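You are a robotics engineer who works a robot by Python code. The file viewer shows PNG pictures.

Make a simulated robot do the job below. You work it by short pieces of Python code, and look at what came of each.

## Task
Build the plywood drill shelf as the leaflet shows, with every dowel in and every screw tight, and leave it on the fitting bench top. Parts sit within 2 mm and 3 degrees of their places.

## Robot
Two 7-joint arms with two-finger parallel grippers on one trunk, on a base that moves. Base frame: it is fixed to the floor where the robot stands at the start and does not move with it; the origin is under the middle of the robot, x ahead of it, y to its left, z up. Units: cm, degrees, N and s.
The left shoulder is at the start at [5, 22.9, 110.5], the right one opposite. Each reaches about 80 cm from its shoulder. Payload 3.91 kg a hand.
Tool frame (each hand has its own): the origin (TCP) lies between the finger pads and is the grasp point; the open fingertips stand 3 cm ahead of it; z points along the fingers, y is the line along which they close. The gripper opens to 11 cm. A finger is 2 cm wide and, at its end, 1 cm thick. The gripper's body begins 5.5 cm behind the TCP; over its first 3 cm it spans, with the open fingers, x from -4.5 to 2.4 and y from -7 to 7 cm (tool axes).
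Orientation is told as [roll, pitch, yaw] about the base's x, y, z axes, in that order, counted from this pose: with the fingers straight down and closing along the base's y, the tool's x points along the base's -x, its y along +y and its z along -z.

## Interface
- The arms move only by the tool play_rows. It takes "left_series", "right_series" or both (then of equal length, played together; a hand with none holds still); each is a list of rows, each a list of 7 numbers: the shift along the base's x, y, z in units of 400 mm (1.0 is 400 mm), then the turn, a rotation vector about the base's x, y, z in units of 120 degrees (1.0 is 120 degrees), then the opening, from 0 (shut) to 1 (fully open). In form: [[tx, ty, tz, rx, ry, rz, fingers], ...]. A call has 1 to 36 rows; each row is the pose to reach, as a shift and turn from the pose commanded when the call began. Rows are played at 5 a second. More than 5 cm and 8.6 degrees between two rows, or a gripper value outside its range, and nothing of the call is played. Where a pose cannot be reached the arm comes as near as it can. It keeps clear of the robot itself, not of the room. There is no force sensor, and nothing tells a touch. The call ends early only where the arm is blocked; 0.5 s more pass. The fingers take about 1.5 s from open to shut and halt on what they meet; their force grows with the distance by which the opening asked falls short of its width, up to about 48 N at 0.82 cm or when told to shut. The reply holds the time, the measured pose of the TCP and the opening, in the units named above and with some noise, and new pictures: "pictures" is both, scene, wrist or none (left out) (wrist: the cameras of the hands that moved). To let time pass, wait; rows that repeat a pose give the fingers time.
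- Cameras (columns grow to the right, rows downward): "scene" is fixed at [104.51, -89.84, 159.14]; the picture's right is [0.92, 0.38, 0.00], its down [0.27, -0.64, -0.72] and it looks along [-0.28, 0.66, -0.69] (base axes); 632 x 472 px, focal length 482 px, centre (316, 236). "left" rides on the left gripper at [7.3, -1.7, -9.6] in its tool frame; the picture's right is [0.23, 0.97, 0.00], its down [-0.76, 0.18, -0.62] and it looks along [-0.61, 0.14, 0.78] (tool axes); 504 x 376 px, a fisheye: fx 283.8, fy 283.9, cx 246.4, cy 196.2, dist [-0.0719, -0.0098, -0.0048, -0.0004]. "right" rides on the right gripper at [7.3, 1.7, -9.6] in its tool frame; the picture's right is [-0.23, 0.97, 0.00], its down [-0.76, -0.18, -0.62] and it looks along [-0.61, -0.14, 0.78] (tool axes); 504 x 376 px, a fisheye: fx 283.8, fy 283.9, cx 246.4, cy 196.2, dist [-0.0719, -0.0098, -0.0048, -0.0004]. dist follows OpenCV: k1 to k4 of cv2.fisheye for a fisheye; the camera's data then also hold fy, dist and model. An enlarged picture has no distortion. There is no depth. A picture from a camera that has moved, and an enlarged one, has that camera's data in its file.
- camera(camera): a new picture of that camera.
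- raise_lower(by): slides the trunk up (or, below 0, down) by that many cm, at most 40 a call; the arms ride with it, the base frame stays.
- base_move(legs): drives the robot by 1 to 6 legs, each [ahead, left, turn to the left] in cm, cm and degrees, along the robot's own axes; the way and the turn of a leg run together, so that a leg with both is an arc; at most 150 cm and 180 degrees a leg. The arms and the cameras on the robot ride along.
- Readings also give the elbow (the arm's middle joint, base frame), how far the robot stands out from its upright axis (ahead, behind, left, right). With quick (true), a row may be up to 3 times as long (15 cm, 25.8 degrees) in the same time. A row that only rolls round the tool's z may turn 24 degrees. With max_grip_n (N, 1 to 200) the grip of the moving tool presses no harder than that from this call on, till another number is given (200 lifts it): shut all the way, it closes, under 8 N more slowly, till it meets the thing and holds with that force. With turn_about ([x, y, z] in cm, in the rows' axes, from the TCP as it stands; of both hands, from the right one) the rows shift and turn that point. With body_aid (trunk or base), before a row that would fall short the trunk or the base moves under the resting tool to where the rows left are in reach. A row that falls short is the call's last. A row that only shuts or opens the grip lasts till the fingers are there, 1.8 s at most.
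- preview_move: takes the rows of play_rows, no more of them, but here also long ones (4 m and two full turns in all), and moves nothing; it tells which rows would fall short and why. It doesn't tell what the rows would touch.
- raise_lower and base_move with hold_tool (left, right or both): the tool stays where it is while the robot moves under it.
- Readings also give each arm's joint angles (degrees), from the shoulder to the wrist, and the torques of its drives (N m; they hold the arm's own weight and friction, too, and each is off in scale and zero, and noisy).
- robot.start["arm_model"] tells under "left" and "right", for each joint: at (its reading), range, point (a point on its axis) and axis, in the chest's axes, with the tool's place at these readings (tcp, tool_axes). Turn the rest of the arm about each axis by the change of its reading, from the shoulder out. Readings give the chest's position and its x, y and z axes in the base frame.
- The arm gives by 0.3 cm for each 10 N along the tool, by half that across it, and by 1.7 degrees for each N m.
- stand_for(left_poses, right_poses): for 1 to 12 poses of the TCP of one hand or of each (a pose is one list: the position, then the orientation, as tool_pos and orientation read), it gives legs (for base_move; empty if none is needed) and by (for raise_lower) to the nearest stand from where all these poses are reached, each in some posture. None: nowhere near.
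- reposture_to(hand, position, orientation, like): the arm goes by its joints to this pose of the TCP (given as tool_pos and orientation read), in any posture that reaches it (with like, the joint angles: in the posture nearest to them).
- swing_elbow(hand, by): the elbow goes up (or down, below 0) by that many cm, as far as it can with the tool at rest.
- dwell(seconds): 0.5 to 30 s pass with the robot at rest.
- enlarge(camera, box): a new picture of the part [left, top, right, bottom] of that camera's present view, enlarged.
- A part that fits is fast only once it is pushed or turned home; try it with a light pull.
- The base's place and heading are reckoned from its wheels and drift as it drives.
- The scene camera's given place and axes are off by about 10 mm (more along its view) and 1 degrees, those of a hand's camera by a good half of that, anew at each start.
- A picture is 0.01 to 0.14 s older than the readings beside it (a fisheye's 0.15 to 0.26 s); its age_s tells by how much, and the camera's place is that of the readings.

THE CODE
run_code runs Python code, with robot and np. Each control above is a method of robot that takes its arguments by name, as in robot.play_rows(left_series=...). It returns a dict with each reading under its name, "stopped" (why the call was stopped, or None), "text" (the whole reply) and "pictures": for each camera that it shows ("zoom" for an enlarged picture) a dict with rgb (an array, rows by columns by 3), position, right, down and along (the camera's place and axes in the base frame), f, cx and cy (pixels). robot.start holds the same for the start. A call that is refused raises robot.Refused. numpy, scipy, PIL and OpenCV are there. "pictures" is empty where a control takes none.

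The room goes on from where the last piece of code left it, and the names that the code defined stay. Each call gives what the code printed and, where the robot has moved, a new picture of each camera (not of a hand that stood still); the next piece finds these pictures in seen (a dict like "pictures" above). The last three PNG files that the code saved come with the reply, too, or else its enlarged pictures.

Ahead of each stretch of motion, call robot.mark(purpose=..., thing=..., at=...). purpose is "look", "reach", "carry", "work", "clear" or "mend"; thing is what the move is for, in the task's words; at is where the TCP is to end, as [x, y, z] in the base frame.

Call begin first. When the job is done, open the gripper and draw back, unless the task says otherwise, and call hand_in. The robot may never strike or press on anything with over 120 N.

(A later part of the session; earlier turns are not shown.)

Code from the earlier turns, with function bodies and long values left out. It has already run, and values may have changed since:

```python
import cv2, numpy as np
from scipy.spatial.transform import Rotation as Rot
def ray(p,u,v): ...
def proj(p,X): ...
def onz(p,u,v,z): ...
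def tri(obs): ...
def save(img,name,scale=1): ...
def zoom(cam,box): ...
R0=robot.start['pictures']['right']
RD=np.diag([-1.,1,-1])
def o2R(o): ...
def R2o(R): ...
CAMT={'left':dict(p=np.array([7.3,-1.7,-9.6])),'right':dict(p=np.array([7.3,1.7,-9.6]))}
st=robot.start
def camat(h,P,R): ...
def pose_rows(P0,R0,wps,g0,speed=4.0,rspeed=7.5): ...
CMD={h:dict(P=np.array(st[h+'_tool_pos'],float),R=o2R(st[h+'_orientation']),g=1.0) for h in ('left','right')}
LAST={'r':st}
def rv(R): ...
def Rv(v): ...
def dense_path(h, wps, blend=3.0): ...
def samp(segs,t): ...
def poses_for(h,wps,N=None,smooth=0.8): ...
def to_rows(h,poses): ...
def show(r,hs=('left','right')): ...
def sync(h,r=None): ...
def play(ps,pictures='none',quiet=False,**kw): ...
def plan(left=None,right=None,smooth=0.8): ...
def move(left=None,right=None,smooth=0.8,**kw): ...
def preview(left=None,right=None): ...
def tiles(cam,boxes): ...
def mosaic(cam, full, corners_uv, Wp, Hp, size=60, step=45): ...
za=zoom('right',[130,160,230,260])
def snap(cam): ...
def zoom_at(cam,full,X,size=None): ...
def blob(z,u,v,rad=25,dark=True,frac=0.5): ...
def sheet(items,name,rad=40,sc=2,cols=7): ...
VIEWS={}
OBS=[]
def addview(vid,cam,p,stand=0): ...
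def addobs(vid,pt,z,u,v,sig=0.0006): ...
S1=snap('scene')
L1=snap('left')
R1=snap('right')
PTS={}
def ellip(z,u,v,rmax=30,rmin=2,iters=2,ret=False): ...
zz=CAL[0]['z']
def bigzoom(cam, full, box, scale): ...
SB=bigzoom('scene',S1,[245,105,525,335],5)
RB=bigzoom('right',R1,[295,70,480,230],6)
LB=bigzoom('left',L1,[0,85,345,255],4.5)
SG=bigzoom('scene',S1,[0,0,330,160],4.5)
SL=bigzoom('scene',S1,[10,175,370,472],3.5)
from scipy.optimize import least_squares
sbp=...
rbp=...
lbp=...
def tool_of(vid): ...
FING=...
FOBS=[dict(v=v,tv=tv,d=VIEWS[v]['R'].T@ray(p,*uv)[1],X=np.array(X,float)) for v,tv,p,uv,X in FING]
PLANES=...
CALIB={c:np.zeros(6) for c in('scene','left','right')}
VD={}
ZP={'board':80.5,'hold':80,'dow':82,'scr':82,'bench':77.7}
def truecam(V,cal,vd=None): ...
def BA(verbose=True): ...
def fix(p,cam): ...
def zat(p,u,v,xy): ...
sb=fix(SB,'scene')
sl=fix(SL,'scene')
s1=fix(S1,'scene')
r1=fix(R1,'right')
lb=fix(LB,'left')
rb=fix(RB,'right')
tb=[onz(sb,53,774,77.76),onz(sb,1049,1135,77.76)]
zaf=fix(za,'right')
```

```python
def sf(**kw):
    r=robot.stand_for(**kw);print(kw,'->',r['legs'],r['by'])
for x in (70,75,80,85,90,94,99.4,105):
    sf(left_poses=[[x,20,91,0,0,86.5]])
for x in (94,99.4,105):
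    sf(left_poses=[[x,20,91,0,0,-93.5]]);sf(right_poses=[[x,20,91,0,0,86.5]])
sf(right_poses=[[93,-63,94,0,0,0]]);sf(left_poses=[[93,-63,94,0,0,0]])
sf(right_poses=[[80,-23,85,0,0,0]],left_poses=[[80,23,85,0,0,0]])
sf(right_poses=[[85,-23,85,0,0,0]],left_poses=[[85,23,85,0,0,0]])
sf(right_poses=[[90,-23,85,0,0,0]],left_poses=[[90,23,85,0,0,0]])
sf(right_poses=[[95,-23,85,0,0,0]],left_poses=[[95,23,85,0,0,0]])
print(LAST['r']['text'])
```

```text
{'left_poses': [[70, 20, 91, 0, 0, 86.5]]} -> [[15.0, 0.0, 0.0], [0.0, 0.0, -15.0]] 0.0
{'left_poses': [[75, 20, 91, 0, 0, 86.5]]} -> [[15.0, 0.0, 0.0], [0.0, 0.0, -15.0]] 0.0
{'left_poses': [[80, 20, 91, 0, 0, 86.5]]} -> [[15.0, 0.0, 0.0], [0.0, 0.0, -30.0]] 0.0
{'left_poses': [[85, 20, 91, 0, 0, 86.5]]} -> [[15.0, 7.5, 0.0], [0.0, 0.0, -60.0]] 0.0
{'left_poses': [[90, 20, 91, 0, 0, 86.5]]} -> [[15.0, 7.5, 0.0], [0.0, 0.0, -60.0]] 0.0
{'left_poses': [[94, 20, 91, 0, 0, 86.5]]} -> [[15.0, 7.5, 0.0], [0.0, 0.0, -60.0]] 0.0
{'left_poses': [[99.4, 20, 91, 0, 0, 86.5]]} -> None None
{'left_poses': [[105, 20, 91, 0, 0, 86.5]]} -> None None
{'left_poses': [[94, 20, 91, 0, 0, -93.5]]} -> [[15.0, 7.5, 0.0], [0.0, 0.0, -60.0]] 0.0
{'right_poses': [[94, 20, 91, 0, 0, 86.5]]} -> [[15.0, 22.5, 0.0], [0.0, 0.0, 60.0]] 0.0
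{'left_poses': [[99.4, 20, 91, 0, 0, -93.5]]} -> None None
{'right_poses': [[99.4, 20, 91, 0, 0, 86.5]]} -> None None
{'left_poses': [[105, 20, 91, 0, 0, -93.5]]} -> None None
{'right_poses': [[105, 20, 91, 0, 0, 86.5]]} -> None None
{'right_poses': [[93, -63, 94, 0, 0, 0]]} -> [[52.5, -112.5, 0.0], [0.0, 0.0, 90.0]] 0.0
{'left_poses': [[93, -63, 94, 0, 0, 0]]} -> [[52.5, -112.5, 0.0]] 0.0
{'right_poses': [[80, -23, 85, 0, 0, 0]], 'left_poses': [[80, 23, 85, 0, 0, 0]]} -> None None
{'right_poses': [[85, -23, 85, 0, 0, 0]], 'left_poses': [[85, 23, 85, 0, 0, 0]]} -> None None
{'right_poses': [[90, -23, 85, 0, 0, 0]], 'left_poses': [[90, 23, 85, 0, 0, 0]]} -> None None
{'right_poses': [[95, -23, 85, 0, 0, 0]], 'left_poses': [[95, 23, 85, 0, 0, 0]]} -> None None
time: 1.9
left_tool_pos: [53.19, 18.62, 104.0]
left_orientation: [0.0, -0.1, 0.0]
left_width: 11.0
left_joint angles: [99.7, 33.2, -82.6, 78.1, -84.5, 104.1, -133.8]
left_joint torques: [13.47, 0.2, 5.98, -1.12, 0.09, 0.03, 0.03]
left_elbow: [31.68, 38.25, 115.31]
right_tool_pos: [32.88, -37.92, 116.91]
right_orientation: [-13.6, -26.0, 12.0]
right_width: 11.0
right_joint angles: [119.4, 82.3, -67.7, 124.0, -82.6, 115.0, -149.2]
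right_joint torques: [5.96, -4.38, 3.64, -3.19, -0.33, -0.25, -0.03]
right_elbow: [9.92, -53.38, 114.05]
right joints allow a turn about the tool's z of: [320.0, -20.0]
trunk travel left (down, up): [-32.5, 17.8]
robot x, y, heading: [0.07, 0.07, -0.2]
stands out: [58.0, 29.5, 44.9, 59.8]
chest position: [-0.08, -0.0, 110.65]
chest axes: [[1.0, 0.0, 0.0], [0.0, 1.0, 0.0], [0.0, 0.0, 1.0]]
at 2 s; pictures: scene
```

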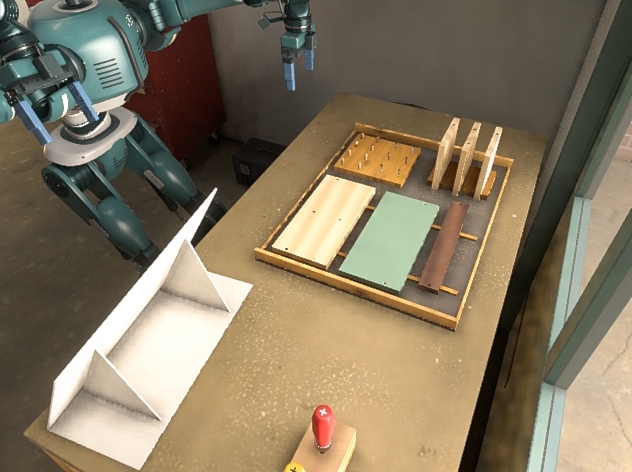

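```python
AM=st['arm_model']
def fk(h,q,full=False):
    m=AM[h];R=np.eye(3);t=np.zeros(3);pts=[];axs=[]
    for i in range(7):
        a=np.array(m['axis'][i]);p=np.array(m['point'][i]);pts.append(R@p+t);axs.append(R@a)
        Ri=Rv(a/np.linalg.norm(a)*(q[i]-m['at'][i]));t=R@(p-Ri@p)+t;R=R@Ri
    P=R@np.array(m['tcp'])+t;Rt=R@np.array(m['tool_axes']).T
    return (P,Rt,np.array(pts),np.array(axs)) if full else (P,Rt)
r=LAST['r'];P,Rt=fk('right',r['right_joint angles']);print(P+r['chest position'],R2o(Rt))
for h in AM:
    for q in ([0]*7,[90,0,0,2,0,0,0],[90,-23,0,2,0,0,0],[90,90,0,2,0,0,0]):
        P,Rt,pts,axs=fk(h,q,True);print(h,q,P,pts[[1,3,5]].round(1).tolist(),Rt.round(1).T.tolist())
print(onz(sl,735,120,12),onz(sl,757,130,10),onz(sl,470,340,15))
for y in (-75,-60,-45,-30,-15,0,15,30,45):
    r=robot.stand_for(right_poses=[[75,y-23,112,0,0,0]],left_poses=[[75,y+23,112,0,0,0]]);print(y,r['legs'],r['by'],end=' | ')
    r=robot.stand_for(right_poses=[[95,y,112,0,0,0]]);print(r['legs'],r['by'],end=' | ')
    r=robot.stand_for(left_poses=[[95,y,112,0,0,0]]);print(r['legs'],r['by'],end=' | ')
    r=robot.stand_for(left_poses=[[100,y,112,0,0,0]]);print(r['legs'],r['by'])
zb=zoom('scene',[130,180,260,290]);zc=zoom('scene',[180,0,632,200]);zd=zoom('left',[380,0,504,230])
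```

```text
[ 32.74 -37.91 116.95] [-13.72 -25.91  11.94]
left [0, 0, 0, 0, 0, 0, 0] [  4.98  22.9  -80.  ] [[5.0, 22.9, 0.0], [7.0, 22.9, -31.0], [5.0, 22.9, -61.0]] [[-1.0, -0.0, 0.0], [-0.0, 1.0, -0.0], [-0.0, -0.0, -1.0]]
left [90, 0, 0, 2, 0, 0, 0] [85.04 22.9   1.7 ] [[5.0, 22.9, 0.0], [36.0, 22.9, 2.0], [66.1, 22.9, 1.0]] [[0.0, -0.0, -1.0], [0.0, 1.0, -0.0], [1.0, -0.0, 0.0]]
left [90, -23, 0, 2, 0, 0, 0] [78.68 -8.38  1.7 ] [[5.0, 22.9, 0.0], [33.5, 10.8, 2.0], [61.2, -1.0, 1.0]] [[0.0, -0.0, -1.0], [0.4, 0.9, -0.0], [0.9, -0.4, 0.0]]
left [90, 90, 0, 2, 0, 0, 0] [  5.   102.94   1.7 ] [[5.0, 22.9, 0.0], [5.0, 53.9, 2.0], [5.0, 84.0, 1.0]] [[-0.0, 0.0, -1.0], [-1.0, 0.0, 0.0], [0.0, 1.0, 0.0]]
right [0, 0, 0, 0, 0, 0, 0] [  5.   -22.89 -80.  ] [[5.0, -22.9, 0.0], [7.0, -22.9, -31.0], [5.0, -22.9, -61.0]] [[-1.0, 0.0, -0.0], [0.0, 1.0, 0.0], [0.0, 0.0, -1.0]]
right [90, 0, 0, 2, 0, 0, 0] [ 85.04 -22.89   1.71] [[5.0, -22.9, 0.0], [36.0, -22.9, 2.0], [66.0, -22.9, 1.0]] [[0.0, 0.0, -1.0], [-0.0, 1.0, 0.0], [1.0, 0.0, 0.0]]
right [90, -23, 0, 2, 0, 0, 0] [78.67  8.38  1.71] [[5.0, -22.9, 0.0], [33.5, -10.8, 2.0], [61.2, 1.0, 1.0]] [[0.0, 0.0, -1.0], [-0.4, 0.9, -0.0], [0.9, 0.4, 0.0]]
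right [90, 90, 0, 2, 0, 0, 0] [   5.01 -102.94    1.71] [[5.0, -22.9, 0.0], [5.0, -53.9, 2.0], [5.0, -83.9, 1.0]] [[0.0, -0.0, -1.0], [1.0, 0.0, 0.0], [0.0, -1.0, 0.0]]
[-6.39 48.07 12.  ] [-4.01 49.22 10.  ] [-12.93   0.42  15.  ]
-75 [[52.5, -112.5, 0.0]] 0.0 | [[60.0, -112.5, 0.0], [0.0, 0.0, 60.0]] 10.0 | [[52.5, -112.5, 0.0]] 0.0 | [[60.0, -112.5, 0.0]] 0.0
-60 None None | [[67.5, -112.5, 0.0], [0.0, 0.0, 90.0]] 10.0 | [[60.0, -112.5, 0.0]] 0.0 | [[67.5, -112.5, 0.0]] 0.0
-45 None None | None None | [[75.0, -112.5, 0.0]] 10.0 | [[82.5, -112.5, 0.0]] 10.0
-30 None None | None None | None None | None None
-15 [[15.0, 0.0, 0.0]] 10.0 | None None | None None | None None
0 [[15.0, 0.0, 0.0]] 10.0 | None None | None None | None None
15 [[15.0, 15.0, 0.0]] 10.0 | None None | None None | None None
30 [[15.0, 30.0, 0.0]] 10.0 | None None | None None | None None
45 [[15.0, 45.0, 0.0]] 10.0 | None None | None None | None None
at 2 s; pictures: scene, 181_zoom.png, 182_zoom.png, 183_zoom.png
```

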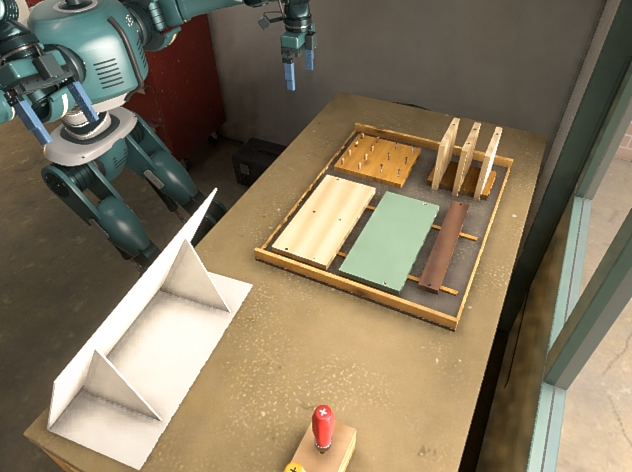

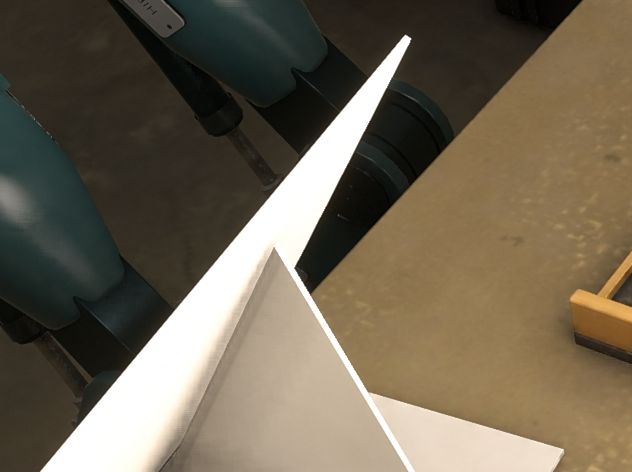

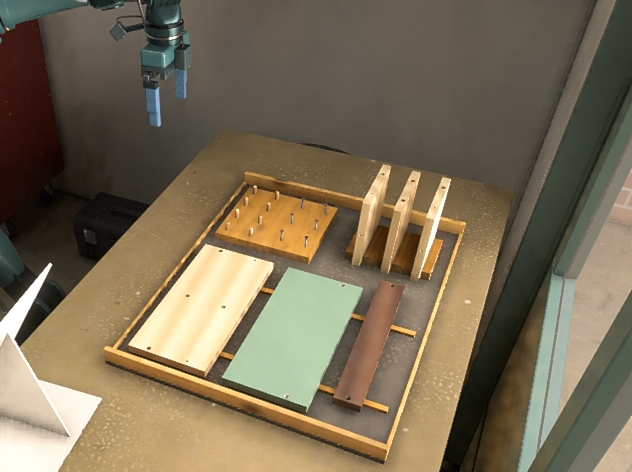

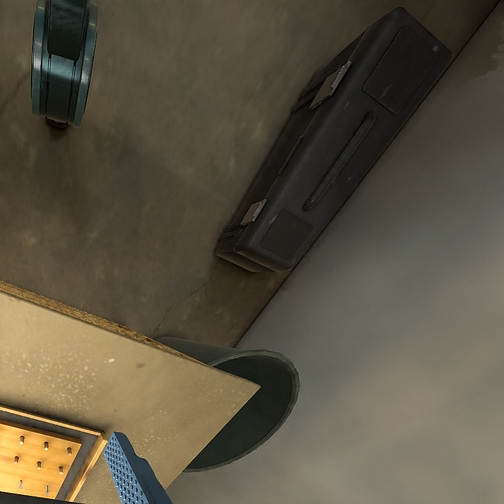

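```python
def sympair(p,a,b):
    def f(x): return np.r_[proj(p,[x[0],-x[1],x[2]])-a,proj(p,[x[0],x[1],x[2]])-b]
    s=least_squares(f,[0,10,70]);return s.x,np.abs(s.fun).max()
sg=fix(SG,'scene')
print('waist screws',sympair(sg,(373,708),(610,523)))
SBody=bigzoom('scene',S1,[0,0,260,300],4);save(SBody['rgb'],'body.png')
LT=bigzoom('left',L1,[0,0,504,130],3);save(np.clip(LT['rgb']*1.8,0,255),'lt.png')
zdf=fix(zd,'left');print(onz(zdf,58,128,0),onz(zdf,60,120,5),'wall',onz(zdf,235,345,0),onz(zdf,500,5,0),'bin',onz(zdf,298,385,45),onz(zdf,225,352,45),'toolbox',onz(zdf,218,255,0))
```

```text
waist screws (array([-2.36, 11.95, 82.15]), np.float64(0.27139275287117925))
[ 7.26 13.67  0.  ] [ 7.54 14.05  5.  ] wall [ 45.88 111.77   0.  ] [-34.82 118.29   0.  ] bin [ 51.12 103.51  45.  ] [47.95 73.18 45.  ] toolbox [20.71 81.43  0.  ]
at 2 s; pictures: body.png, lt.png
```

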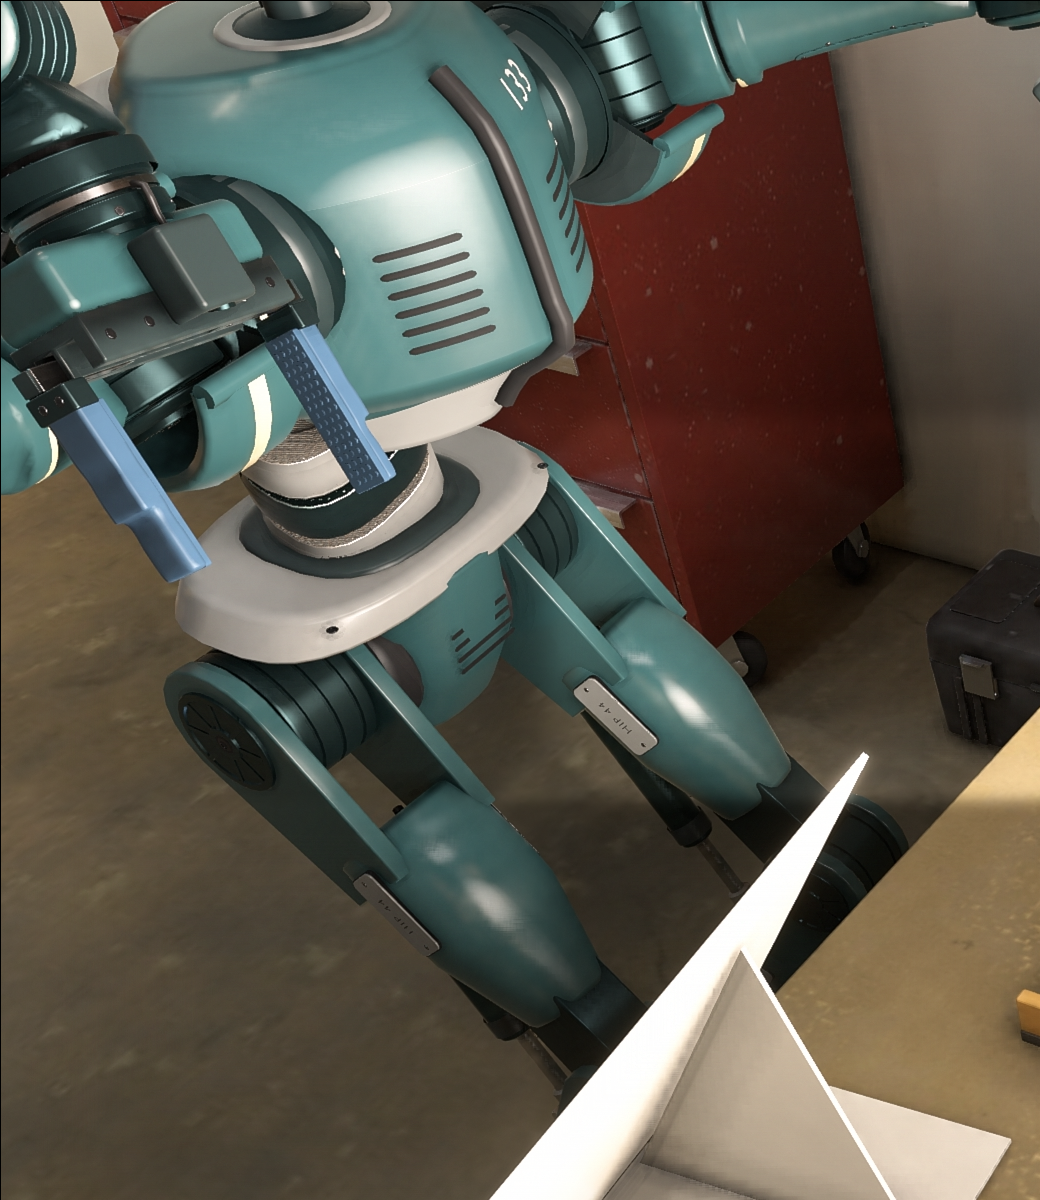

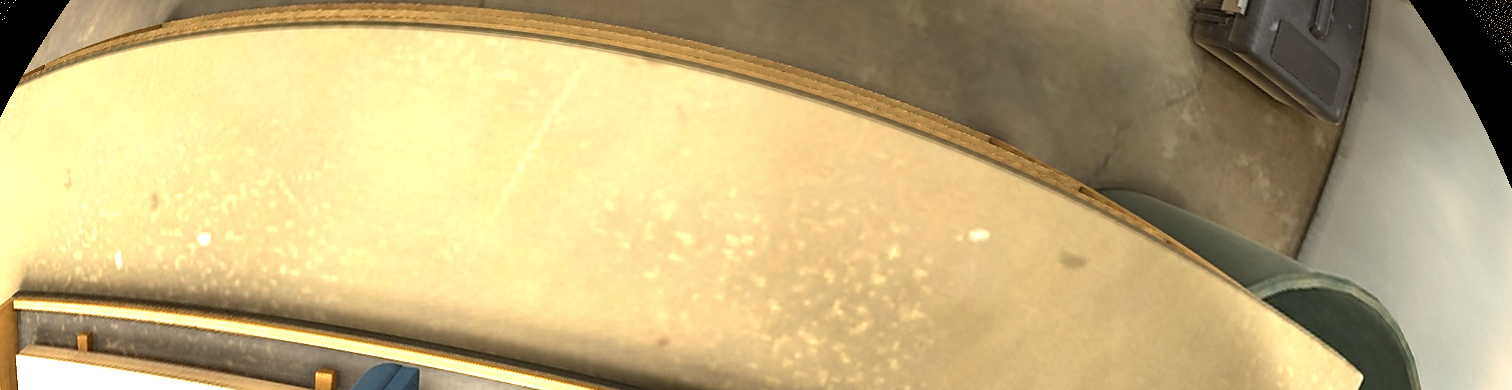

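```python
sbd=fix(SBody,'scene')
def ony(p,u,v,y):
    o,d=ray(p,u,v);return o+d*(y-o[1])/d[1]
def transpair(p,a,b,dy):
    def f(x): return np.r_[proj(p,x)-a,proj(p,x+np.array([0,dy,0]))-b]
    s=least_squares(f,[0,-10,60.]);return s.x,np.abs(s.fun).max()
for nm,a,b in [('shin top',(440,782),(645,600)),('shin bottom',(595,962),(788,757)),('link tip',(495,800),(622,660)),('link tip outer',(403,872),(686,612))]:
    print(nm,sympair(sbd,a,b))
for nm,a,b in [('plate top',(368,884),(586,689)),('plate bot',(428,946),(643,745)),('notch',(556,998),(759,784)),('strut',(505,1035),(690,838))]:
    print(nm,transpair(sbd,a,b,27.0))
print('chest handle',[ony(sbd,*uv,0).round(1).tolist() for uv in [(440,75),(500,140),(572,330),(510,400)]])
print('pelvis',ony(sbd,512,625,0),'waist front',ony(sbd,470,570,0),'hip pivot',ony(sbd,230,742,-20))
print('wheel',ony(sbd,905,845,17),ony(sbd,860,800,17))
ze=zoom('left',[330,0,504,200])
```

```text
shin top (array([ 3.24, 12.76, 70.24]), np.float64(0.6159991800520856))
shin bottom (array([13.27, 13.66, 55.71]), np.float64(0.60489288849476))
link tip (array([ 3.06,  8.89, 66.02]), np.float64(6.204524341664182))
link tip outer (array([ 2.22, 18.09, 65.35]), np.float64(0.6281793994796772))
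plate top (array([ -3.38, -17.37,  61.57]), np.float64(1.4091260043793454))
plate bot (array([  2.93, -19.23,  58.71]), np.float64(2.451471581098872))
notch (array([ 15.07, -19.73,  58.18]), np.float64(0.9105929922538962))
strut (array([  0.02, -14.19,  42.75]), np.float64(0.1924214024440971))
chest handle [[12.2, 0.0, 118.1], [15.4, 0.0, 114.7], [16.6, 0.0, 102.5], [9.2, 0.0, 96.1]]
pelvis [ 1.76  0.   75.67] waist front [-0.54  0.   80.14] hip pivot [ -7.   -20.    76.56]
wheel [21.27 17.   45.18] [17.34 17.   49.34]
at 2 s; pictures: 195_zoom.png
```

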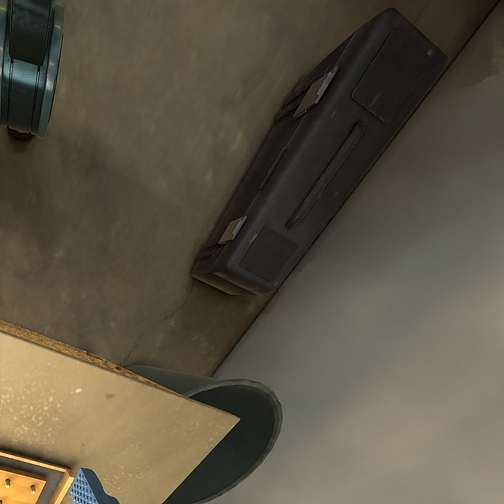

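```python
AX0={h:np.round(fk(h,[0]*7,True)[3]) for h in AM};print(AX0)
RNG=np.array(AM['left']['range'])
def Rax(a,deg):
    deg=np.asarray(deg,float);return Rot.from_rotvec(np.multiply.outer(deg,a),degrees=True).as_matrix()
def Rz(d): return Rv([0,0,d])
def Ry(d): return Rv([0,d,0])
def Rx(d): return Rv([d,0,0])
SH={'left':np.array([5,22.9,0.]),'right':np.array([5,-22.9,0.])}
PSI=np.arange(-180,180,5.)
def ik_all(h,P,R,stance,psi=PSI):
    # stance=(x,y,heading,chest z); returns (n,7) joints, elbows (world), psi index
    Rb=Rz(stance[2]);C=np.array([stance[0],stance[1],stance[3]])
    Pc=Rb.T@(np.array(P,float)-C);Rc=Rb.T@R;W=Pc-19*Rc[:,2]-SH[h];d=np.linalg.norm(W);A=AX0[h]
    l1=np.hypot(2,31);l2=np.hypot(2,30);c=(d*d-l1*l1-l2*l2)/(2*l1*l2)
    if abs(c)>1: return np.zeros((0,7)),np.zeros((0,3)),np.zeros(0)
    q4=np.degrees(np.arccos(c))+np.degrees(np.arctan2(2,31)+np.arctan2(2,30))
    R4=Rax(A[3],q4);e0=np.array([2,0,-31.]);w0=e0+R4@np.array([-2,0,-30.])
    u=W/d;up=np.array([0,0,1.])-u*u[2];up/=np.linalg.norm(up)+1e-9
    a0=w0/np.linalg.norm(w0);b0=e0-a0*(e0@a0);b0/=np.linalg.norm(b0)
    Rs=Rax(u,psi)@np.stack([u,up,np.cross(u,up)],1)@np.stack([a0,b0,np.cross(a0,b0)],1).T
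    e=Rot.from_matrix(Rs).as_euler('YXZ',degrees=True);sg=np.array([A[0][1],A[1][0],A[2][2]])
    e2=np.stack([e[:,0]+180,180-e[:,1],e[:,2]+180],1)
    Rw=np.transpose(Rs@R4,(0,2,1))@Rc@RD.T
    w=Rot.from_matrix(Rw).as_euler('ZYZ' if abs(A[5][1]) else 'ZXZ',degrees=True);sw=np.array([A[4][2],A[5].sum(),A[6][2]])
    w2=np.stack([w[:,0]+180,-w[:,1],w[:,2]+180],1)
    Q=np.concatenate([np.c_[a*sg,np.full(len(e),q4),b*sw] for a in (e,e2) for b in (w,w2)]);Q=(Q+180)%360-180
    E=np.tile((Rs@e0+SH[h])@Rb.T+C,(4,1));return Q,E,np.tile(psi,4)
def margin(Q): return np.minimum(Q-RNG[:,0],RNG[:,1]-Q).min(-1)
def stance_now(r=None):
    r=r or LAST['r'];c=r['chest position'];return (c[0],c[1],r['robot x, y, heading'][2],c[2])
r=LAST['r']
for h in AM:
    Q,E,ps=ik_all(h,r[h+'_tool_pos'],o2R(r[h+'_orientation']),stance_now(),np.arange(-180,180,1.));i=np.argmin(np.abs(Q-r[h+'_joint angles']).sum(1));print(Q[i],r[h+'_joint angles'],E[i],r[h+'_elbow'],ps[i])
    ok=margin(Q)>0;print(ps[ok].min() if ok.any() else None,ps[ok].max() if ok.any() else None)
```

```text
{'left': array([[ 0., -1.,  0.],
       [ 1.,  0., -0.],
       [ 0.,  0.,  1.],
       [ 0., -1., -0.],
       [ 0.,  0.,  1.],
       [ 0., -1.,  0.],
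       [ 0.,  0.,  1.]]), 'right': array([[ 0., -1.,  0.],
       [-1.,  0., -0.],
       [ 0.,  0., -1.],
       [-0., -1., -0.],
       [ 0.,  0., -1.],
       [ 0., -1., -0.],
       [ 0.,  0., -1.]])}
[  99.78   33.37  -82.59   78.1   -84.55  104.07 -133.87] [99.7, 33.2, -82.6, 78.1, -84.5, 104.1, -133.8] [ 31.6   38.18 115.49] [31.68, 38.25, 115.31] -95.0
-112.0 -36.0
[ 116.29   81.89  -64.73  123.76  -82.99  114.98 -149.34] [119.4, 82.3, -67.7, 124.0, -82.6, 115.0, -149.2] [  9.88 -53.37 114.15] [9.92, -53.38, 114.05] 118.0
51.0 118.0
at 2 s; pictures: none, as the robot has not moved
```

```python
LEAFQ=np.array([[43.9,-33.5,77.8],[45.2,-75.7,77.8],[60.4,-75.4,104.4],[59.4,-33.2,104.5]])
LEAFP=np.array([LEAFQ[0]*(1-a)*(1-b)+LEAFQ[1]*a*(1-b)+LEAFQ[2]*a*b+LEAFQ[3]*(1-a)*b for a in np.linspace(0,1,22) for b in np.linspace(0,1,16)])
def segd(Pts,a,b):
    ab=b-a;t=np.clip((Pts-a)@ab/(ab@ab),0,1);return np.linalg.norm(Pts-a-np.outer(t,ab),axis=1).min()
def caps(h,P,R,E,stance):
    P=np.array(P,float);S=Rz(stance[2])@SH[h]+np.array([stance[0],stance[1],stance[3]]);W=P-19*R[:,2]
    return [(S,E,6.0),(E,W,5.0),(W,P-11*R[:,2],4.5),(P+R@np.array([-1,-4,-8.5]),P+R@np.array([-1,4,-8.5]),3.5),(P+R@CAMT[h]['p'],P+R@(CAMT[h]['p']+[1,0,-1.5]),2.5),(P-5*R[:,2],P+2*R[:,2],1.5)]
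def clear(h,P,R,E,stance,Pts=None):
    Pts=LEAFP if Pts is None else Pts
    return min(segd(Pts,a,b)-r for a,b,r in caps(h,P,R,E,stance))
def feas(h,P,R,stance,m=3,pr=True,lab=''):
    Q,E,ps=ik_all(h,P,R,stance);ok=np.where(margin(Q)>m)[0] if len(Q) else []
    if pr:
        if not len(ok): print(lab,h,'none', 'best margin',margin(Q).max() if len(Q) else None);return
        i=ok[np.argmax(margin(Q[ok]))];s=sorted(set(ps[ok]));print(lab,h,'psi',s[0],s[-1],len(s),'best',ps[i],Q[i].round().tolist(),'m',round(margin(Q[i])),'E',E[i].round())
    return Q[ok],E[ok],ps[ok]
B0=np.mean([PTS[k] for k in('B_dL','B_sL','B_dR','B_sR','B_dMn','B_dMf')],0);dv=PTS['B_dL']+PTS['B_sL']-PTS['B_dR']-PTS['B_sR'];YB=-np.degrees(np.arctan2(dv[0],dv[1]));print(B0,YB,np.linalg.norm(dv)/2)
ey=Rz(YB)[:,1];ex=Rz(YB)[:,0]
print('wall top inner/outer',[(onz(sb,*uv,81.5)-B0)@ey for uv in [(47,720),(55,712),(1060,1076),(1065,1064)]], 'board end',(PTS['BcNR']-B0)@ey,(PTS['BcFR']-B0)@ey,(PTS['TcNR']-B0)@ey,(PTS['TcFR']-B0)@ey)
for stn in [(16,8,-3.5,113),(18,12,-3.5,113),(18,12,-3.5,118),(18,18,-10,116)]:
  for tilt in (0,10):
    R=Rz(YB)@Ry(-tilt)@RD;P=B0-ey*(15+1.45+1.75)+[0,0,1.9];print(stn,tilt)
    o=feas('right',P,R,stn)
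    if o: print('   ',[(int(p),round(clear('right',P,R,e,stn),1)) for p,e in zip(o[2],o[1]) if p%15==0])
    feas('left',B0+ey*16.5+[0,0,1.9],R,stn)
```

```text
[71.44 -8.61 80.82] -3.552208743590783 28.616308927871877
wall top inner/outer [np.float64(-17.948834232333105), np.float64(-17.353627945183046), np.float64(-17.813937034771715), np.float64(-17.162464223283536)] board end -15.00440129072651 -15.055166433265047 -15.056833837140253 -15.023652488266455
(16, 8, -3.5, 113) 0
 right psi -180.0 175.0 46 best 80.0 [83.0, 41.0, -101.0, 66.0, 91.0, -74.0, 25.0] m 41 E [ 43. -36. 110.]
    [(-180, np.float64(4.5)), (-165, np.float64(5.8)), (-150, np.float64(6.6)), (-135, np.float64(7.0)), (-120, np.float64(7.2)), (-60, np.float64(7.1)), (-45, np.float64(6.7)), (45, np.float64(0.7)), (60, np.float64(-0.8)), (75, np.float64(-1.9)), (90, np.float64(-2.1)), (105, np.float64(-2.1)), (120, np.float64(-1.6)), (135, np.float64(-0.5)), (150, np.float64(1.0)), (165, np.float64(2.8)), (-150, np.float64(6.6)), (-135, np.float64(7.0)), (-120, np.float64(7.2)), (-60, np.float64(7.1)), (-45, np.float64(6.7)), (45, np.float64(0.7)), (60, np.float64(-0.8)), (75, np.float64(-1.9)), (90, np.float64(-2.1)), (105, np.float64(-2.1)), (120, np.float64(-1.6)), (135, np.float64(-0.5))]
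 left psi -180.0 175.0 30 best -95.0 [77.0, 6.0, -89.0, 54.0, 80.0, -82.0, 49.0] m 29 E [ 53.  30. 106.]
(16, 8, -3.5, 113) 10
 right psi -180.0 175.0 39 best 85.0 [79.0, 48.0, -94.0, 77.0, 80.0, -68.0, 32.0] m 47 E [ 40. -38. 109.]
    [(-180, np.float64(4.1)), (-165, np.float64(5.0)), (-150, np.float64(5.4)), (-135, np.float64(5.5)), (-45, np.float64(5.3)), (60, np.float64(-1.2)), (75, np.float64(-1.9)), (90, np.float64(-2.1)), (105, np.float64(-2.0)), (120, np.float64(-1.5)), (135, np.float64(-0.6)), (150, np.float64(0.8)), (165, np.float64(2.6)), (-150, np.float64(5.4)), (-135, np.float64(5.5)), (-45, np.float64(5.3)), (60, np.float64(-1.2)), (75, np.float64(-1.9)), (90, np.float64(-2.1)), (105, np.float64(-2.0)), (120, np.float64(-1.5)), (135, np.float64(-0.6))]
 left psi -180.0 175.0 31 best -95.0 [77.0, 11.0, -90.0, 67.0, 70.0, -77.0, 58.0] m 34 E [ 53.  33. 106.]
(18, 12, -3.5, 113) 0
 right psi -165.0 165.0 48 best 80.0 [83.0, 48.0, -100.0, 70.0, 91.0, -74.0, 22.0] m 41 E [ 42. -34. 110.]
    [(-165, np.float64(6.5)), (-150, np.float64(7.1)), (-135, np.float64(7.4)), (-120, np.float64(7.6)), (-105, np.float64(7.7)), (-75, np.float64(7.6)), (-60, np.float64(7.5)), (-45, np.float64(7.2)), (60, np.float64(-0.2)), (75, np.float64(-1.3)), (90, np.float64(-1.5)), (105, np.float64(-1.3)), (120, np.float64(-0.7)), (135, np.float64(0.4)), (150, np.float64(2.0)), (165, np.float64(3.9)), (-150, np.float64(7.1)), (-135, np.float64(7.4)), (-120, np.float64(7.6)), (-105, np.float64(7.7)), (-75, np.float64(7.6)), (-60, np.float64(7.5)), (-45, np.float64(7.2)), (60, np.float64(-0.2)), (75, np.float64(-1.3)), (90, np.float64(-1.5)), (105, np.float64(-1.3)), (120, np.float64(-0.7))]
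 left psi -180.0 -35.0 30 best -95.0 [77.0, 2.0, -90.0, 54.0, 80.0, -82.0, 53.0] m 25 E [ 55.  32. 106.]
(18, 12, -3.5, 113) 10
 right psi -180.0 175.0 44 best 85.0 [77.0, 54.0, -92.0, 80.0, 80.0, -68.0, 28.0] m 47 E [ 39. -36. 109.]
    [(-180, np.float64(4.7)), (-165, np.float64(5.3)), (-150, np.float64(5.5)), (-135, np.float64(5.6)), (-60, np.float64(5.5)), (-45, np.float64(5.4)), (60, np.float64(-0.6)), (75, np.float64(-1.2)), (90, np.float64(-1.5)), (105, np.float64(-1.3)), (120, np.float64(-0.7)), (135, np.float64(0.3)), (150, np.float64(1.8)), (165, np.float64(3.4)), (-150, np.float64(5.5)), (-135, np.float64(5.6)), (-60, np.float64(5.5)), (-45, np.float64(5.4)), (60, np.float64(-0.6)), (75, np.float64(-1.2)), (90, np.float64(-1.5)), (105, np.float64(-1.3)), (120, np.float64(-0.7)), (135, np.float64(0.3))]
 left psi -180.0 -35.0 30 best -95.0 [77.0, 6.0, -91.0, 66.0, 70.0, -78.0, 62.0] m 29 E [ 55.  34. 106.]
(18, 12, -3.5, 118) 0
 right psi -180.0 175.0 56 best 80.0 [76.0, 45.0, -98.0, 65.0, 88.0, -70.0, 21.0] m 45 E [ 43. -33. 112.]
    [(-180, np.float64(5.2)), (-165, np.float64(6.2)), (-150, np.float64(6.8)), (-135, np.float64(7.2)), (-120, np.float64(7.4)), (-105, np.float64(7.5)), (-90, np.float64(7.6)), (-75, np.float64(7.5)), (-60, np.float64(7.4)), (-45, np.float64(7.1)), (45, np.float64(1.8)), (60, np.float64(0.5)), (75, np.float64(-0.6)), (90, np.float64(-1.1)), (105, np.float64(-0.8)), (120, np.float64(-0.1)), (135, np.float64(0.9)), (150, np.float64(2.3)), (165, np.float64(3.8)), (-150, np.float64(6.8)), (-135, np.float64(7.2)), (-120, np.float64(7.4)), (-105, np.float64(7.5)), (-90, np.float64(7.6)), (-75, np.float64(7.5)), (-60, np.float64(7.4)), (-45, np.float64(7.1)), (45, np.float64(1.8)), (60, np.float64(0.5)), (75, np.float64(-0.6)), (90, np.float64(-1.1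)), (105, np.float64(-0.8)), (120, np.float64(-0.1))]
 left psi -180.0 -40.0 29 best -100.0 [71.0, -1.0, -88.0, 48.0, 74.0, -79.0, 50.0] m 22 E [ 53.  30. 108.]
(18, 12, -3.5, 118) 10
 right psi -180.0 175.0 46 best 85.0 [70.0, 51.0, -90.0, 75.0, 77.0, -63.0, 27.0] m 52 E [ 40. -35. 111.]
    [(-180, np.float64(4.5)), (-165, np.float64(5.2)), (-150, np.float64(5.4)), (-135, np.float64(5.5)), (-120, np.float64(5.5)), (-60, np.float64(5.5)), (-45, np.float64(5.4)), (60, np.float64(-0.2)), (75, np.float64(-0.9)), (90, np.float64(-0.9)), (105, np.float64(-0.8)), (120, np.float64(-0.2)), (135, np.float64(0.8)), (150, np.float64(2.1)), (165, np.float64(3.4)), (-150, np.float64(5.4)), (-135, np.float64(5.5)), (-120, np.float64(5.5)), (-60, np.float64(5.5)), (-45, np.float64(5.4)), (60, np.float64(-0.2)), (75, np.float64(-0.9)), (90, np.float64(-0.9)), (105, np.float64(-0.8)), (120, np.float64(-0.2)), (135, np.float64(0.8))]
 left psi -180.0 -40.0 29 best -100.0 [70.0, 4.0, -89.0, 61.0, 64.0, -75.0, 60.0] m 27 E [ 54.  33. 107.]
(18, 18, -10, 116) 0
 right psi -180.0 175.0 57 best 75.0 [81.0, 35.0, -104.0, 48.0, 98.0, -71.0, 6.0] m 43 E [ 42. -26. 111.]
    [(-180, np.float64(5.7)), (-165, np.float64(6.3)), (-150, np.float64(6.7)), (-135, np.float64(7.0)), (-120, np.float64(7.2)), (-105, np.float64(7.3)), (-90, np.float64(7.3)), (-75, np.float64(7.3)), (-60, np.float64(7.1)), (-45, np.float64(6.8)), (45, np.float64(2.9)), (60, np.float64(2.2)), (75, np.float64(1.8)), (90, np.float64(1.7)), (105, np.float64(2.0)), (120, np.float64(2.5)), (135, np.float64(3.2)), (150, np.float64(4.0)), (165, np.float64(4.9)), (-150, np.float64(6.7)), (-135, np.float64(7.0)), (-120, np.float64(7.2)), (-105, np.float64(7.3)), (-90, np.float64(7.3)), (-75, np.float64(7.3)), (-60, np.float64(7.1)), (-45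, np.float64(6.8))]
 left psi -180.0 -40.0 29 best -95.0 [75.0, -1.0, -91.0, 48.0, 79.0, -79.0, 56.0] m 22 E [ 56.  32. 108.]
(18, 18, -10, 116) 10
 right psi -180.0 175.0 56 best 85.0 [75.0, 43.0, -92.0, 61.0, 84.0, -64.0, 13.0] m 51 E [ 38. -29. 110.]
    [(-180, np.float64(4.8)), (-165, np.float64(5.2)), (-150, np.float64(5.4)), (-135, np.float64(5.5)), (-120, np.float64(5.5)), (-105, np.float64(5.6)), (-90, np.float64(5.5)), (-75, np.float64(5.5)), (-60, np.float64(5.5)), (-45, np.float64(5.4)), (45, np.float64(1.9)), (60, np.float64(1.3)), (75, np.float64(1.0)), (90, np.float64(1.0)), (105, np.float64(1.2)), (120, np.float64(1.7)), (135, np.float64(2.4)), (150, np.float64(3.3)), (165, np.float64(4.2)), (-150, np.float64(5.4)), (-135, np.float64(5.5)), (-120, np.float64(5.5)), (-105, np.float64(5.6)), (-90, np.float64(5.5)), (-75, np.float64(5.5)), (-60, np.float64(5.5)), (-45, np.float64(5.4)), (60, np.float64(1.3)), (75, np.float64(1.0)), (90, np.float64(1.0))]
 left psi -180.0 -40.0 29 best -100.0 [72.0, 4.0, -88.0, 60.0, 64.0, -77.0, 65.0] m 27 E [ 56.  35. 106.]
at 2 s; pictures: none, as the robot has not moved
```

```python
def edge_x(y): return 46.44+0.0603*y
def knee(zc): return np.sqrt(max(43.5**2-((66.5+zc-110.5)/2)**2,0))-5.0
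def base_clear(stn):
    k=knee(stn[3]);pts=np.array([[k,18.5,0],[k,-18.5,0],[0,20.5,0],[0,-20.5,0],[-29.5,18,0],[-29.5,-18,0]])@Rz(stn[2]).T+[stn[0],stn[1],0]
    return (edge_x(pts[:,1])-pts[:,0]).min()
print([round(knee(z),1) for z in (105,110.5,115,120,125)])
res=[]
PS=np.arange(45,136,15.)
for x in (16,18,20,22,24):
 for y in (10,14,18,22,26):
  for hd in (-3.5,-10,-17,-25):
   for zc in (110.5,115,120):
    stn=(x,y,hd,zc);bc=base_clear(stn)
    if bc<3.5: continue
    R=Rz(YB)@RD;P=B0-ey*18.2+[0,0,1.9];Q,E,ps=ik_all('right',P,R,stn,PS)
    if not len(Q) or Q[0,3]<28: continue
    c=min(clear('right',P,R,e,stn) for e in E[:len(PS)])
    Ql,_,_=ik_all('left',B0+ey*16.5+[0,0,1.9],R,stn)
    if not len(Ql) or Ql[0,3]<28: continue
    res.append((c,stn,bc,Q[0,3],Ql[0,3],margin(Ql).max()))
res.sort(key=lambda a:-a[0])
for a in res[:12]: print(a[1],np.round([a[0],*a[2:]],1))
zf=zoom('right',[200,0,400,60]);zg=zoom('right',[30,0,230,60]);save(np.clip(np.hstack([zg['rgb'],zf['rgb']])*1.7,0,255),'front.png',1.4)
r0f=fix(R0,'right');save(np.clip(R0['rgb'][30:190]*1.6,0,255),'r0.png',3)
```

```text
[np.float64(26.0), np.float64(23.0), np.float64(20.1), np.float64(16.2), np.float64(10.9)]
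(24, 26, -17, 120) [ 4.3  3.9 35.1 52.5 21.3]
(20, 22, -17, 115) [ 3.7  3.8 33.4 58.2 29.2]
(22, 22, -17, 120) [ 3.4  5.7 36.5 58.3 28.5]
(22, 26, -10, 115) [ 3.3  3.8 48.4 37.3  8.5]
(24, 26, -10, 120) [ 3.3  5.8 49.7 37.6  8.2]
(18, 22, -10, 115) [ 3.2  7.6 39.3 34.4 12.5]
(18, 18, -17, 115) [ 3.1  5.6 31.5 61.8 35.4]
(20, 22, -10, 120) [ 3.   9.6 41.7 35.7 12.7]
(18, 22, -10, 110.5) [ 2.8  4.7 44.7 40.5 15.1]
(20, 18, -17, 120) [ 2.8  7.4 35.4 62.2 35. ]
(24, 22, -17, 120) [ 2.6  3.7 47.2 64.1 30.1]
(16, 18, -10, 115) [ 2.5  9.4 37.9 39.6 19.3]
at 2 s; pictures: front.png, r0.png
```

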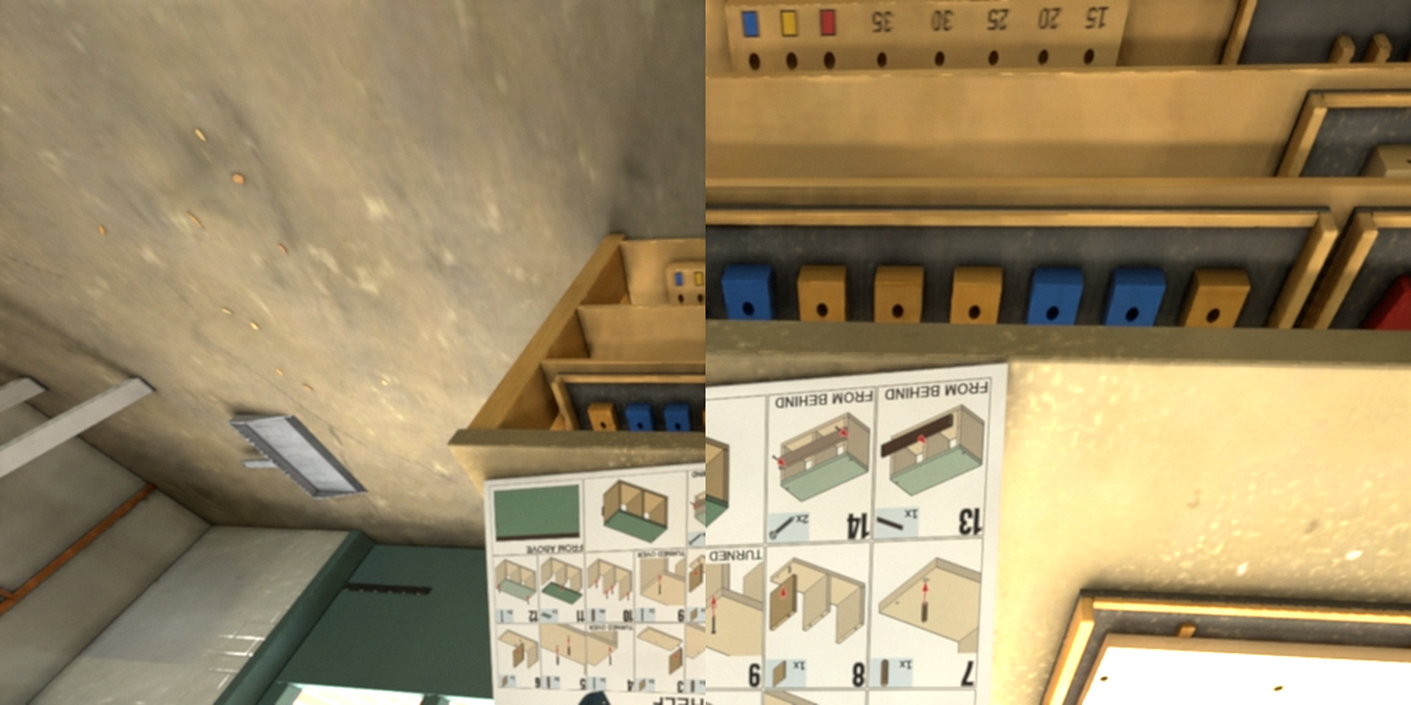

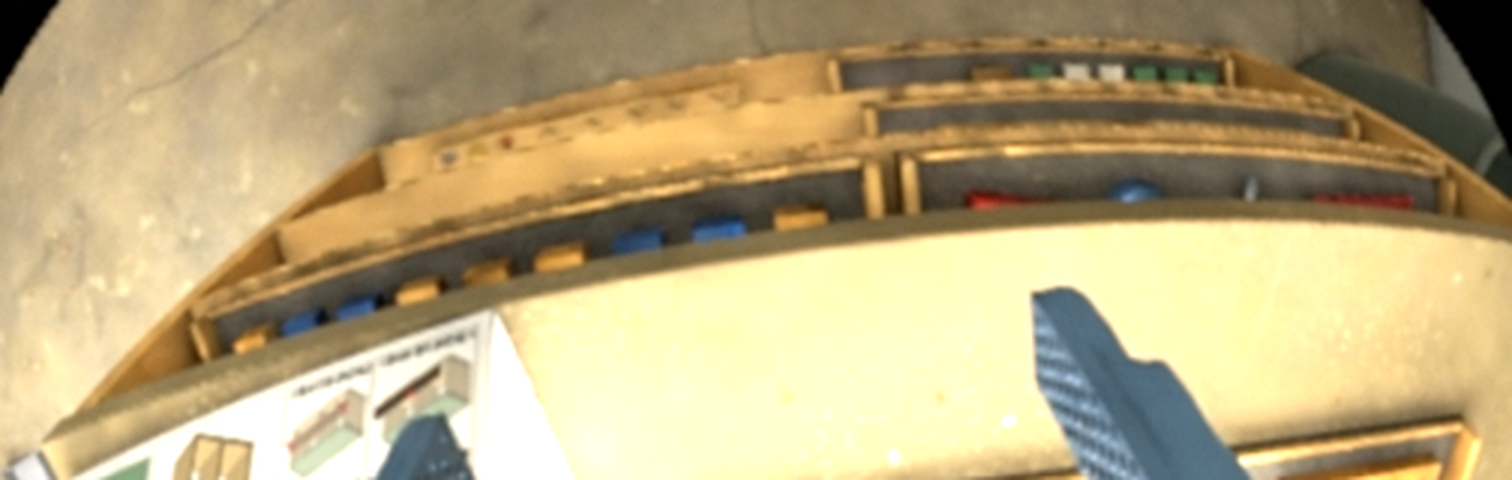

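```python
OFF=dict(t=np.zeros(3),R=np.eye(3))   # world = R@reported + t
def B2W(P,R=None): return (OFF['R']@np.array(P,float)+OFF['t']) if R is None else (OFF['R']@np.array(P,float)+OFF['t'],OFF['R']@R)
def W2B(P): return OFF['R'].T@(np.array(P,float)-OFF['t'])
def fix(p,cam):
    q=dict(p);V=dict(pos=np.array(p['position']),R=np.stack([p['right'],p['down'],p['along']],1));pos,R=truecam(V,CALIB[cam])
    if cam!='scene': pos,R=B2W(pos,R)
    q.update(position=pos,right=R[:,0],down=R[:,1],along=R[:,2]);return q
def cur(h): return B2W(CMD[h]['P'],CMD[h]['R'])
def meas(h,r=None):
    r=r or LAST['r'];return B2W(r[h+'_tool_pos'],o2R(r[h+'_orientation']))
def plan(left=None,right=None,smooth=0.8):
    W={}
    for h,w in (('left',left),('right',right)):
        if w is None: continue
        W[h]=[]
        for a in (w if isinstance(w,list) else [w]):
            a=dict(a)
            if 'P' in a: a['P']=W2B(a['P'])
            if 'R' in a: a['R']=OFF['R'].T@a['R']
            W[h].append(a)
    N=max(len(poses_for(h,w,smooth=smooth)) for h,w in W.items())
    return {h:poses_for(h,w,N,smooth=smooth) for h,w in W.items()}
def stance_now(r=None):
    r=r or LAST['r'];c=B2W(r['chest position']);return (c[0],c[1],r['robot x, y, heading'][2]+rv(OFF['R'])[2],c[2])
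def leg_to(frm,to):
    d=(Rz(frm[2]).T@np.array([to[0]-frm[0],to[1]-frm[1],0]))[:2];th=np.radians(to[2]-frm[2])
    if abs(th)>1e-4: d=np.linalg.solve(np.array([[np.sin(th),-(1-np.cos(th))],[1-np.cos(th),np.sin(th)]])/th,d)
    return [float(d[0]),float(d[1]),float(to[2]-frm[2])]
def base_pose():
    b=LAST['r']['robot x, y, heading'];p=B2W([b[0],b[1],0]);return (p[0],p[1],b[2]+rv(OFF['R'])[2])
def after_body(r):
    LAST['r']=r
    for h in CMD: sync(h,r)
    print(r['stopped'],'base',r['robot x, y, heading'],'chest',r['chest position'],'t',r['time'],'out',r['stands out']);show(r)
def drive(*tos,**kw):
    f=base_pose();legs=[]
    for t in tos: legs.append(leg_to(f,t));f=t
    print('legs',np.round(legs,1).tolist());r=robot.base_move(legs=legs,**kw);after_body(r);return r
def lift(by,**kw):
    r=robot.raise_lower(by=by,**kw);after_body(r);return r
robot.mark(purpose='reach',thing='bottom board',at=[72.5,8,83])
lift(7.4)
r=drive((21,19,-17))
print(r['text'])
```

```text
None base [0.07, 0.07, -0.2] chest [0.02, 0.06, 117.98] t 3.3 out [58.0, 29.5, 44.8, 59.8]
left [53.24, 18.56, 111.53] [0.0, -0.1, 0.0] w 11.0 err [0. 0. 0.] [0. 0. 0.] q [99.6, 33.1, -82.3, 78.0, -84.6, 104.3, -133.9]
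right [32.86, -37.89, 124.32] [-13.8, -25.9, 12.0] w 11.0 err [0. 0. 0.] [0. 0. 0.] q [120.8, 82.1, -69.1, 123.8, -82.6, 114.9, -149.2]
legs [[17.9, 21.9, -16.8]]
stopped in leg 1: the robot was blocked (the scanner: something stands in the base's way); the commanded pose is now the measured one base [17.44, 16.44, -14.9] chest [17.57, 16.45, 117.94] t 9.9 out [58.0, 29.5, 44.8, 59.8]
left [73.87, 20.85, 111.45] [0.0, 0.1, -14.8] w 11.0 err [0. 0. 0.] [0. 0. 0.] q [99.6, 33.1, -82.3, 78.0, -84.6, 104.3, -133.9]
right [39.79, -28.58, 124.44] [-13.8, -25.9, -2.9] w 11.0 err [0. 0. 0.] [0. 0. 0.] q [120.8, 82.1, -69.1, 123.8, -82.6, 115.0, -149.2]
STOPPED stopped in leg 1: the robot was blocked (the scanner: something stands in the base's way); the commanded pose is now the measured one
time: 9.9
left_tool_pos: [73.87, 20.85, 111.45]
left_orientation: [0.0, 0.1, -14.8]
left_width: 11.0
left_joint angles: [99.6, 33.1, -82.3, 78.0, -84.6, 104.3, -133.9]
left_joint torques: [13.32, 0.34, 6.01, -0.76, 0.05, 0.09, 0.03]
left_elbow: [57.8, 45.55, 123.07]
right_tool_pos: [39.79, -28.58, 124.44]
right_orientation: [-13.8, -25.9, -2.9]
right_width: 11.0
right_joint angles: [120.8, 82.1, -69.1, 123.8, -82.6, 115.0, -149.2]
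right_joint torques: [5.7, -4.35, 3.76, -3.5, -0.34, -0.3, -0.04]
right_elbow: [13.4, -37.5, 121.68]
trunk travel left (down, up): [-40.0, 10.3]
robot x, y, heading: [17.44, 16.44, -14.9]
stands out: [58.0, 29.5, 44.8, 59.8]
chest position: [17.57, 16.45, 117.94]
chest axes: [[0.9665, -0.2566, 0.0], [0.2566, 0.9665, 0.0], [0.0, 0.0, 1.0]]
stopped in leg 1: the robot was blocked (the scanner: something stands in the base's way); the commanded pose is now the measured one
at 10 s; pictures: scene, right, left
```

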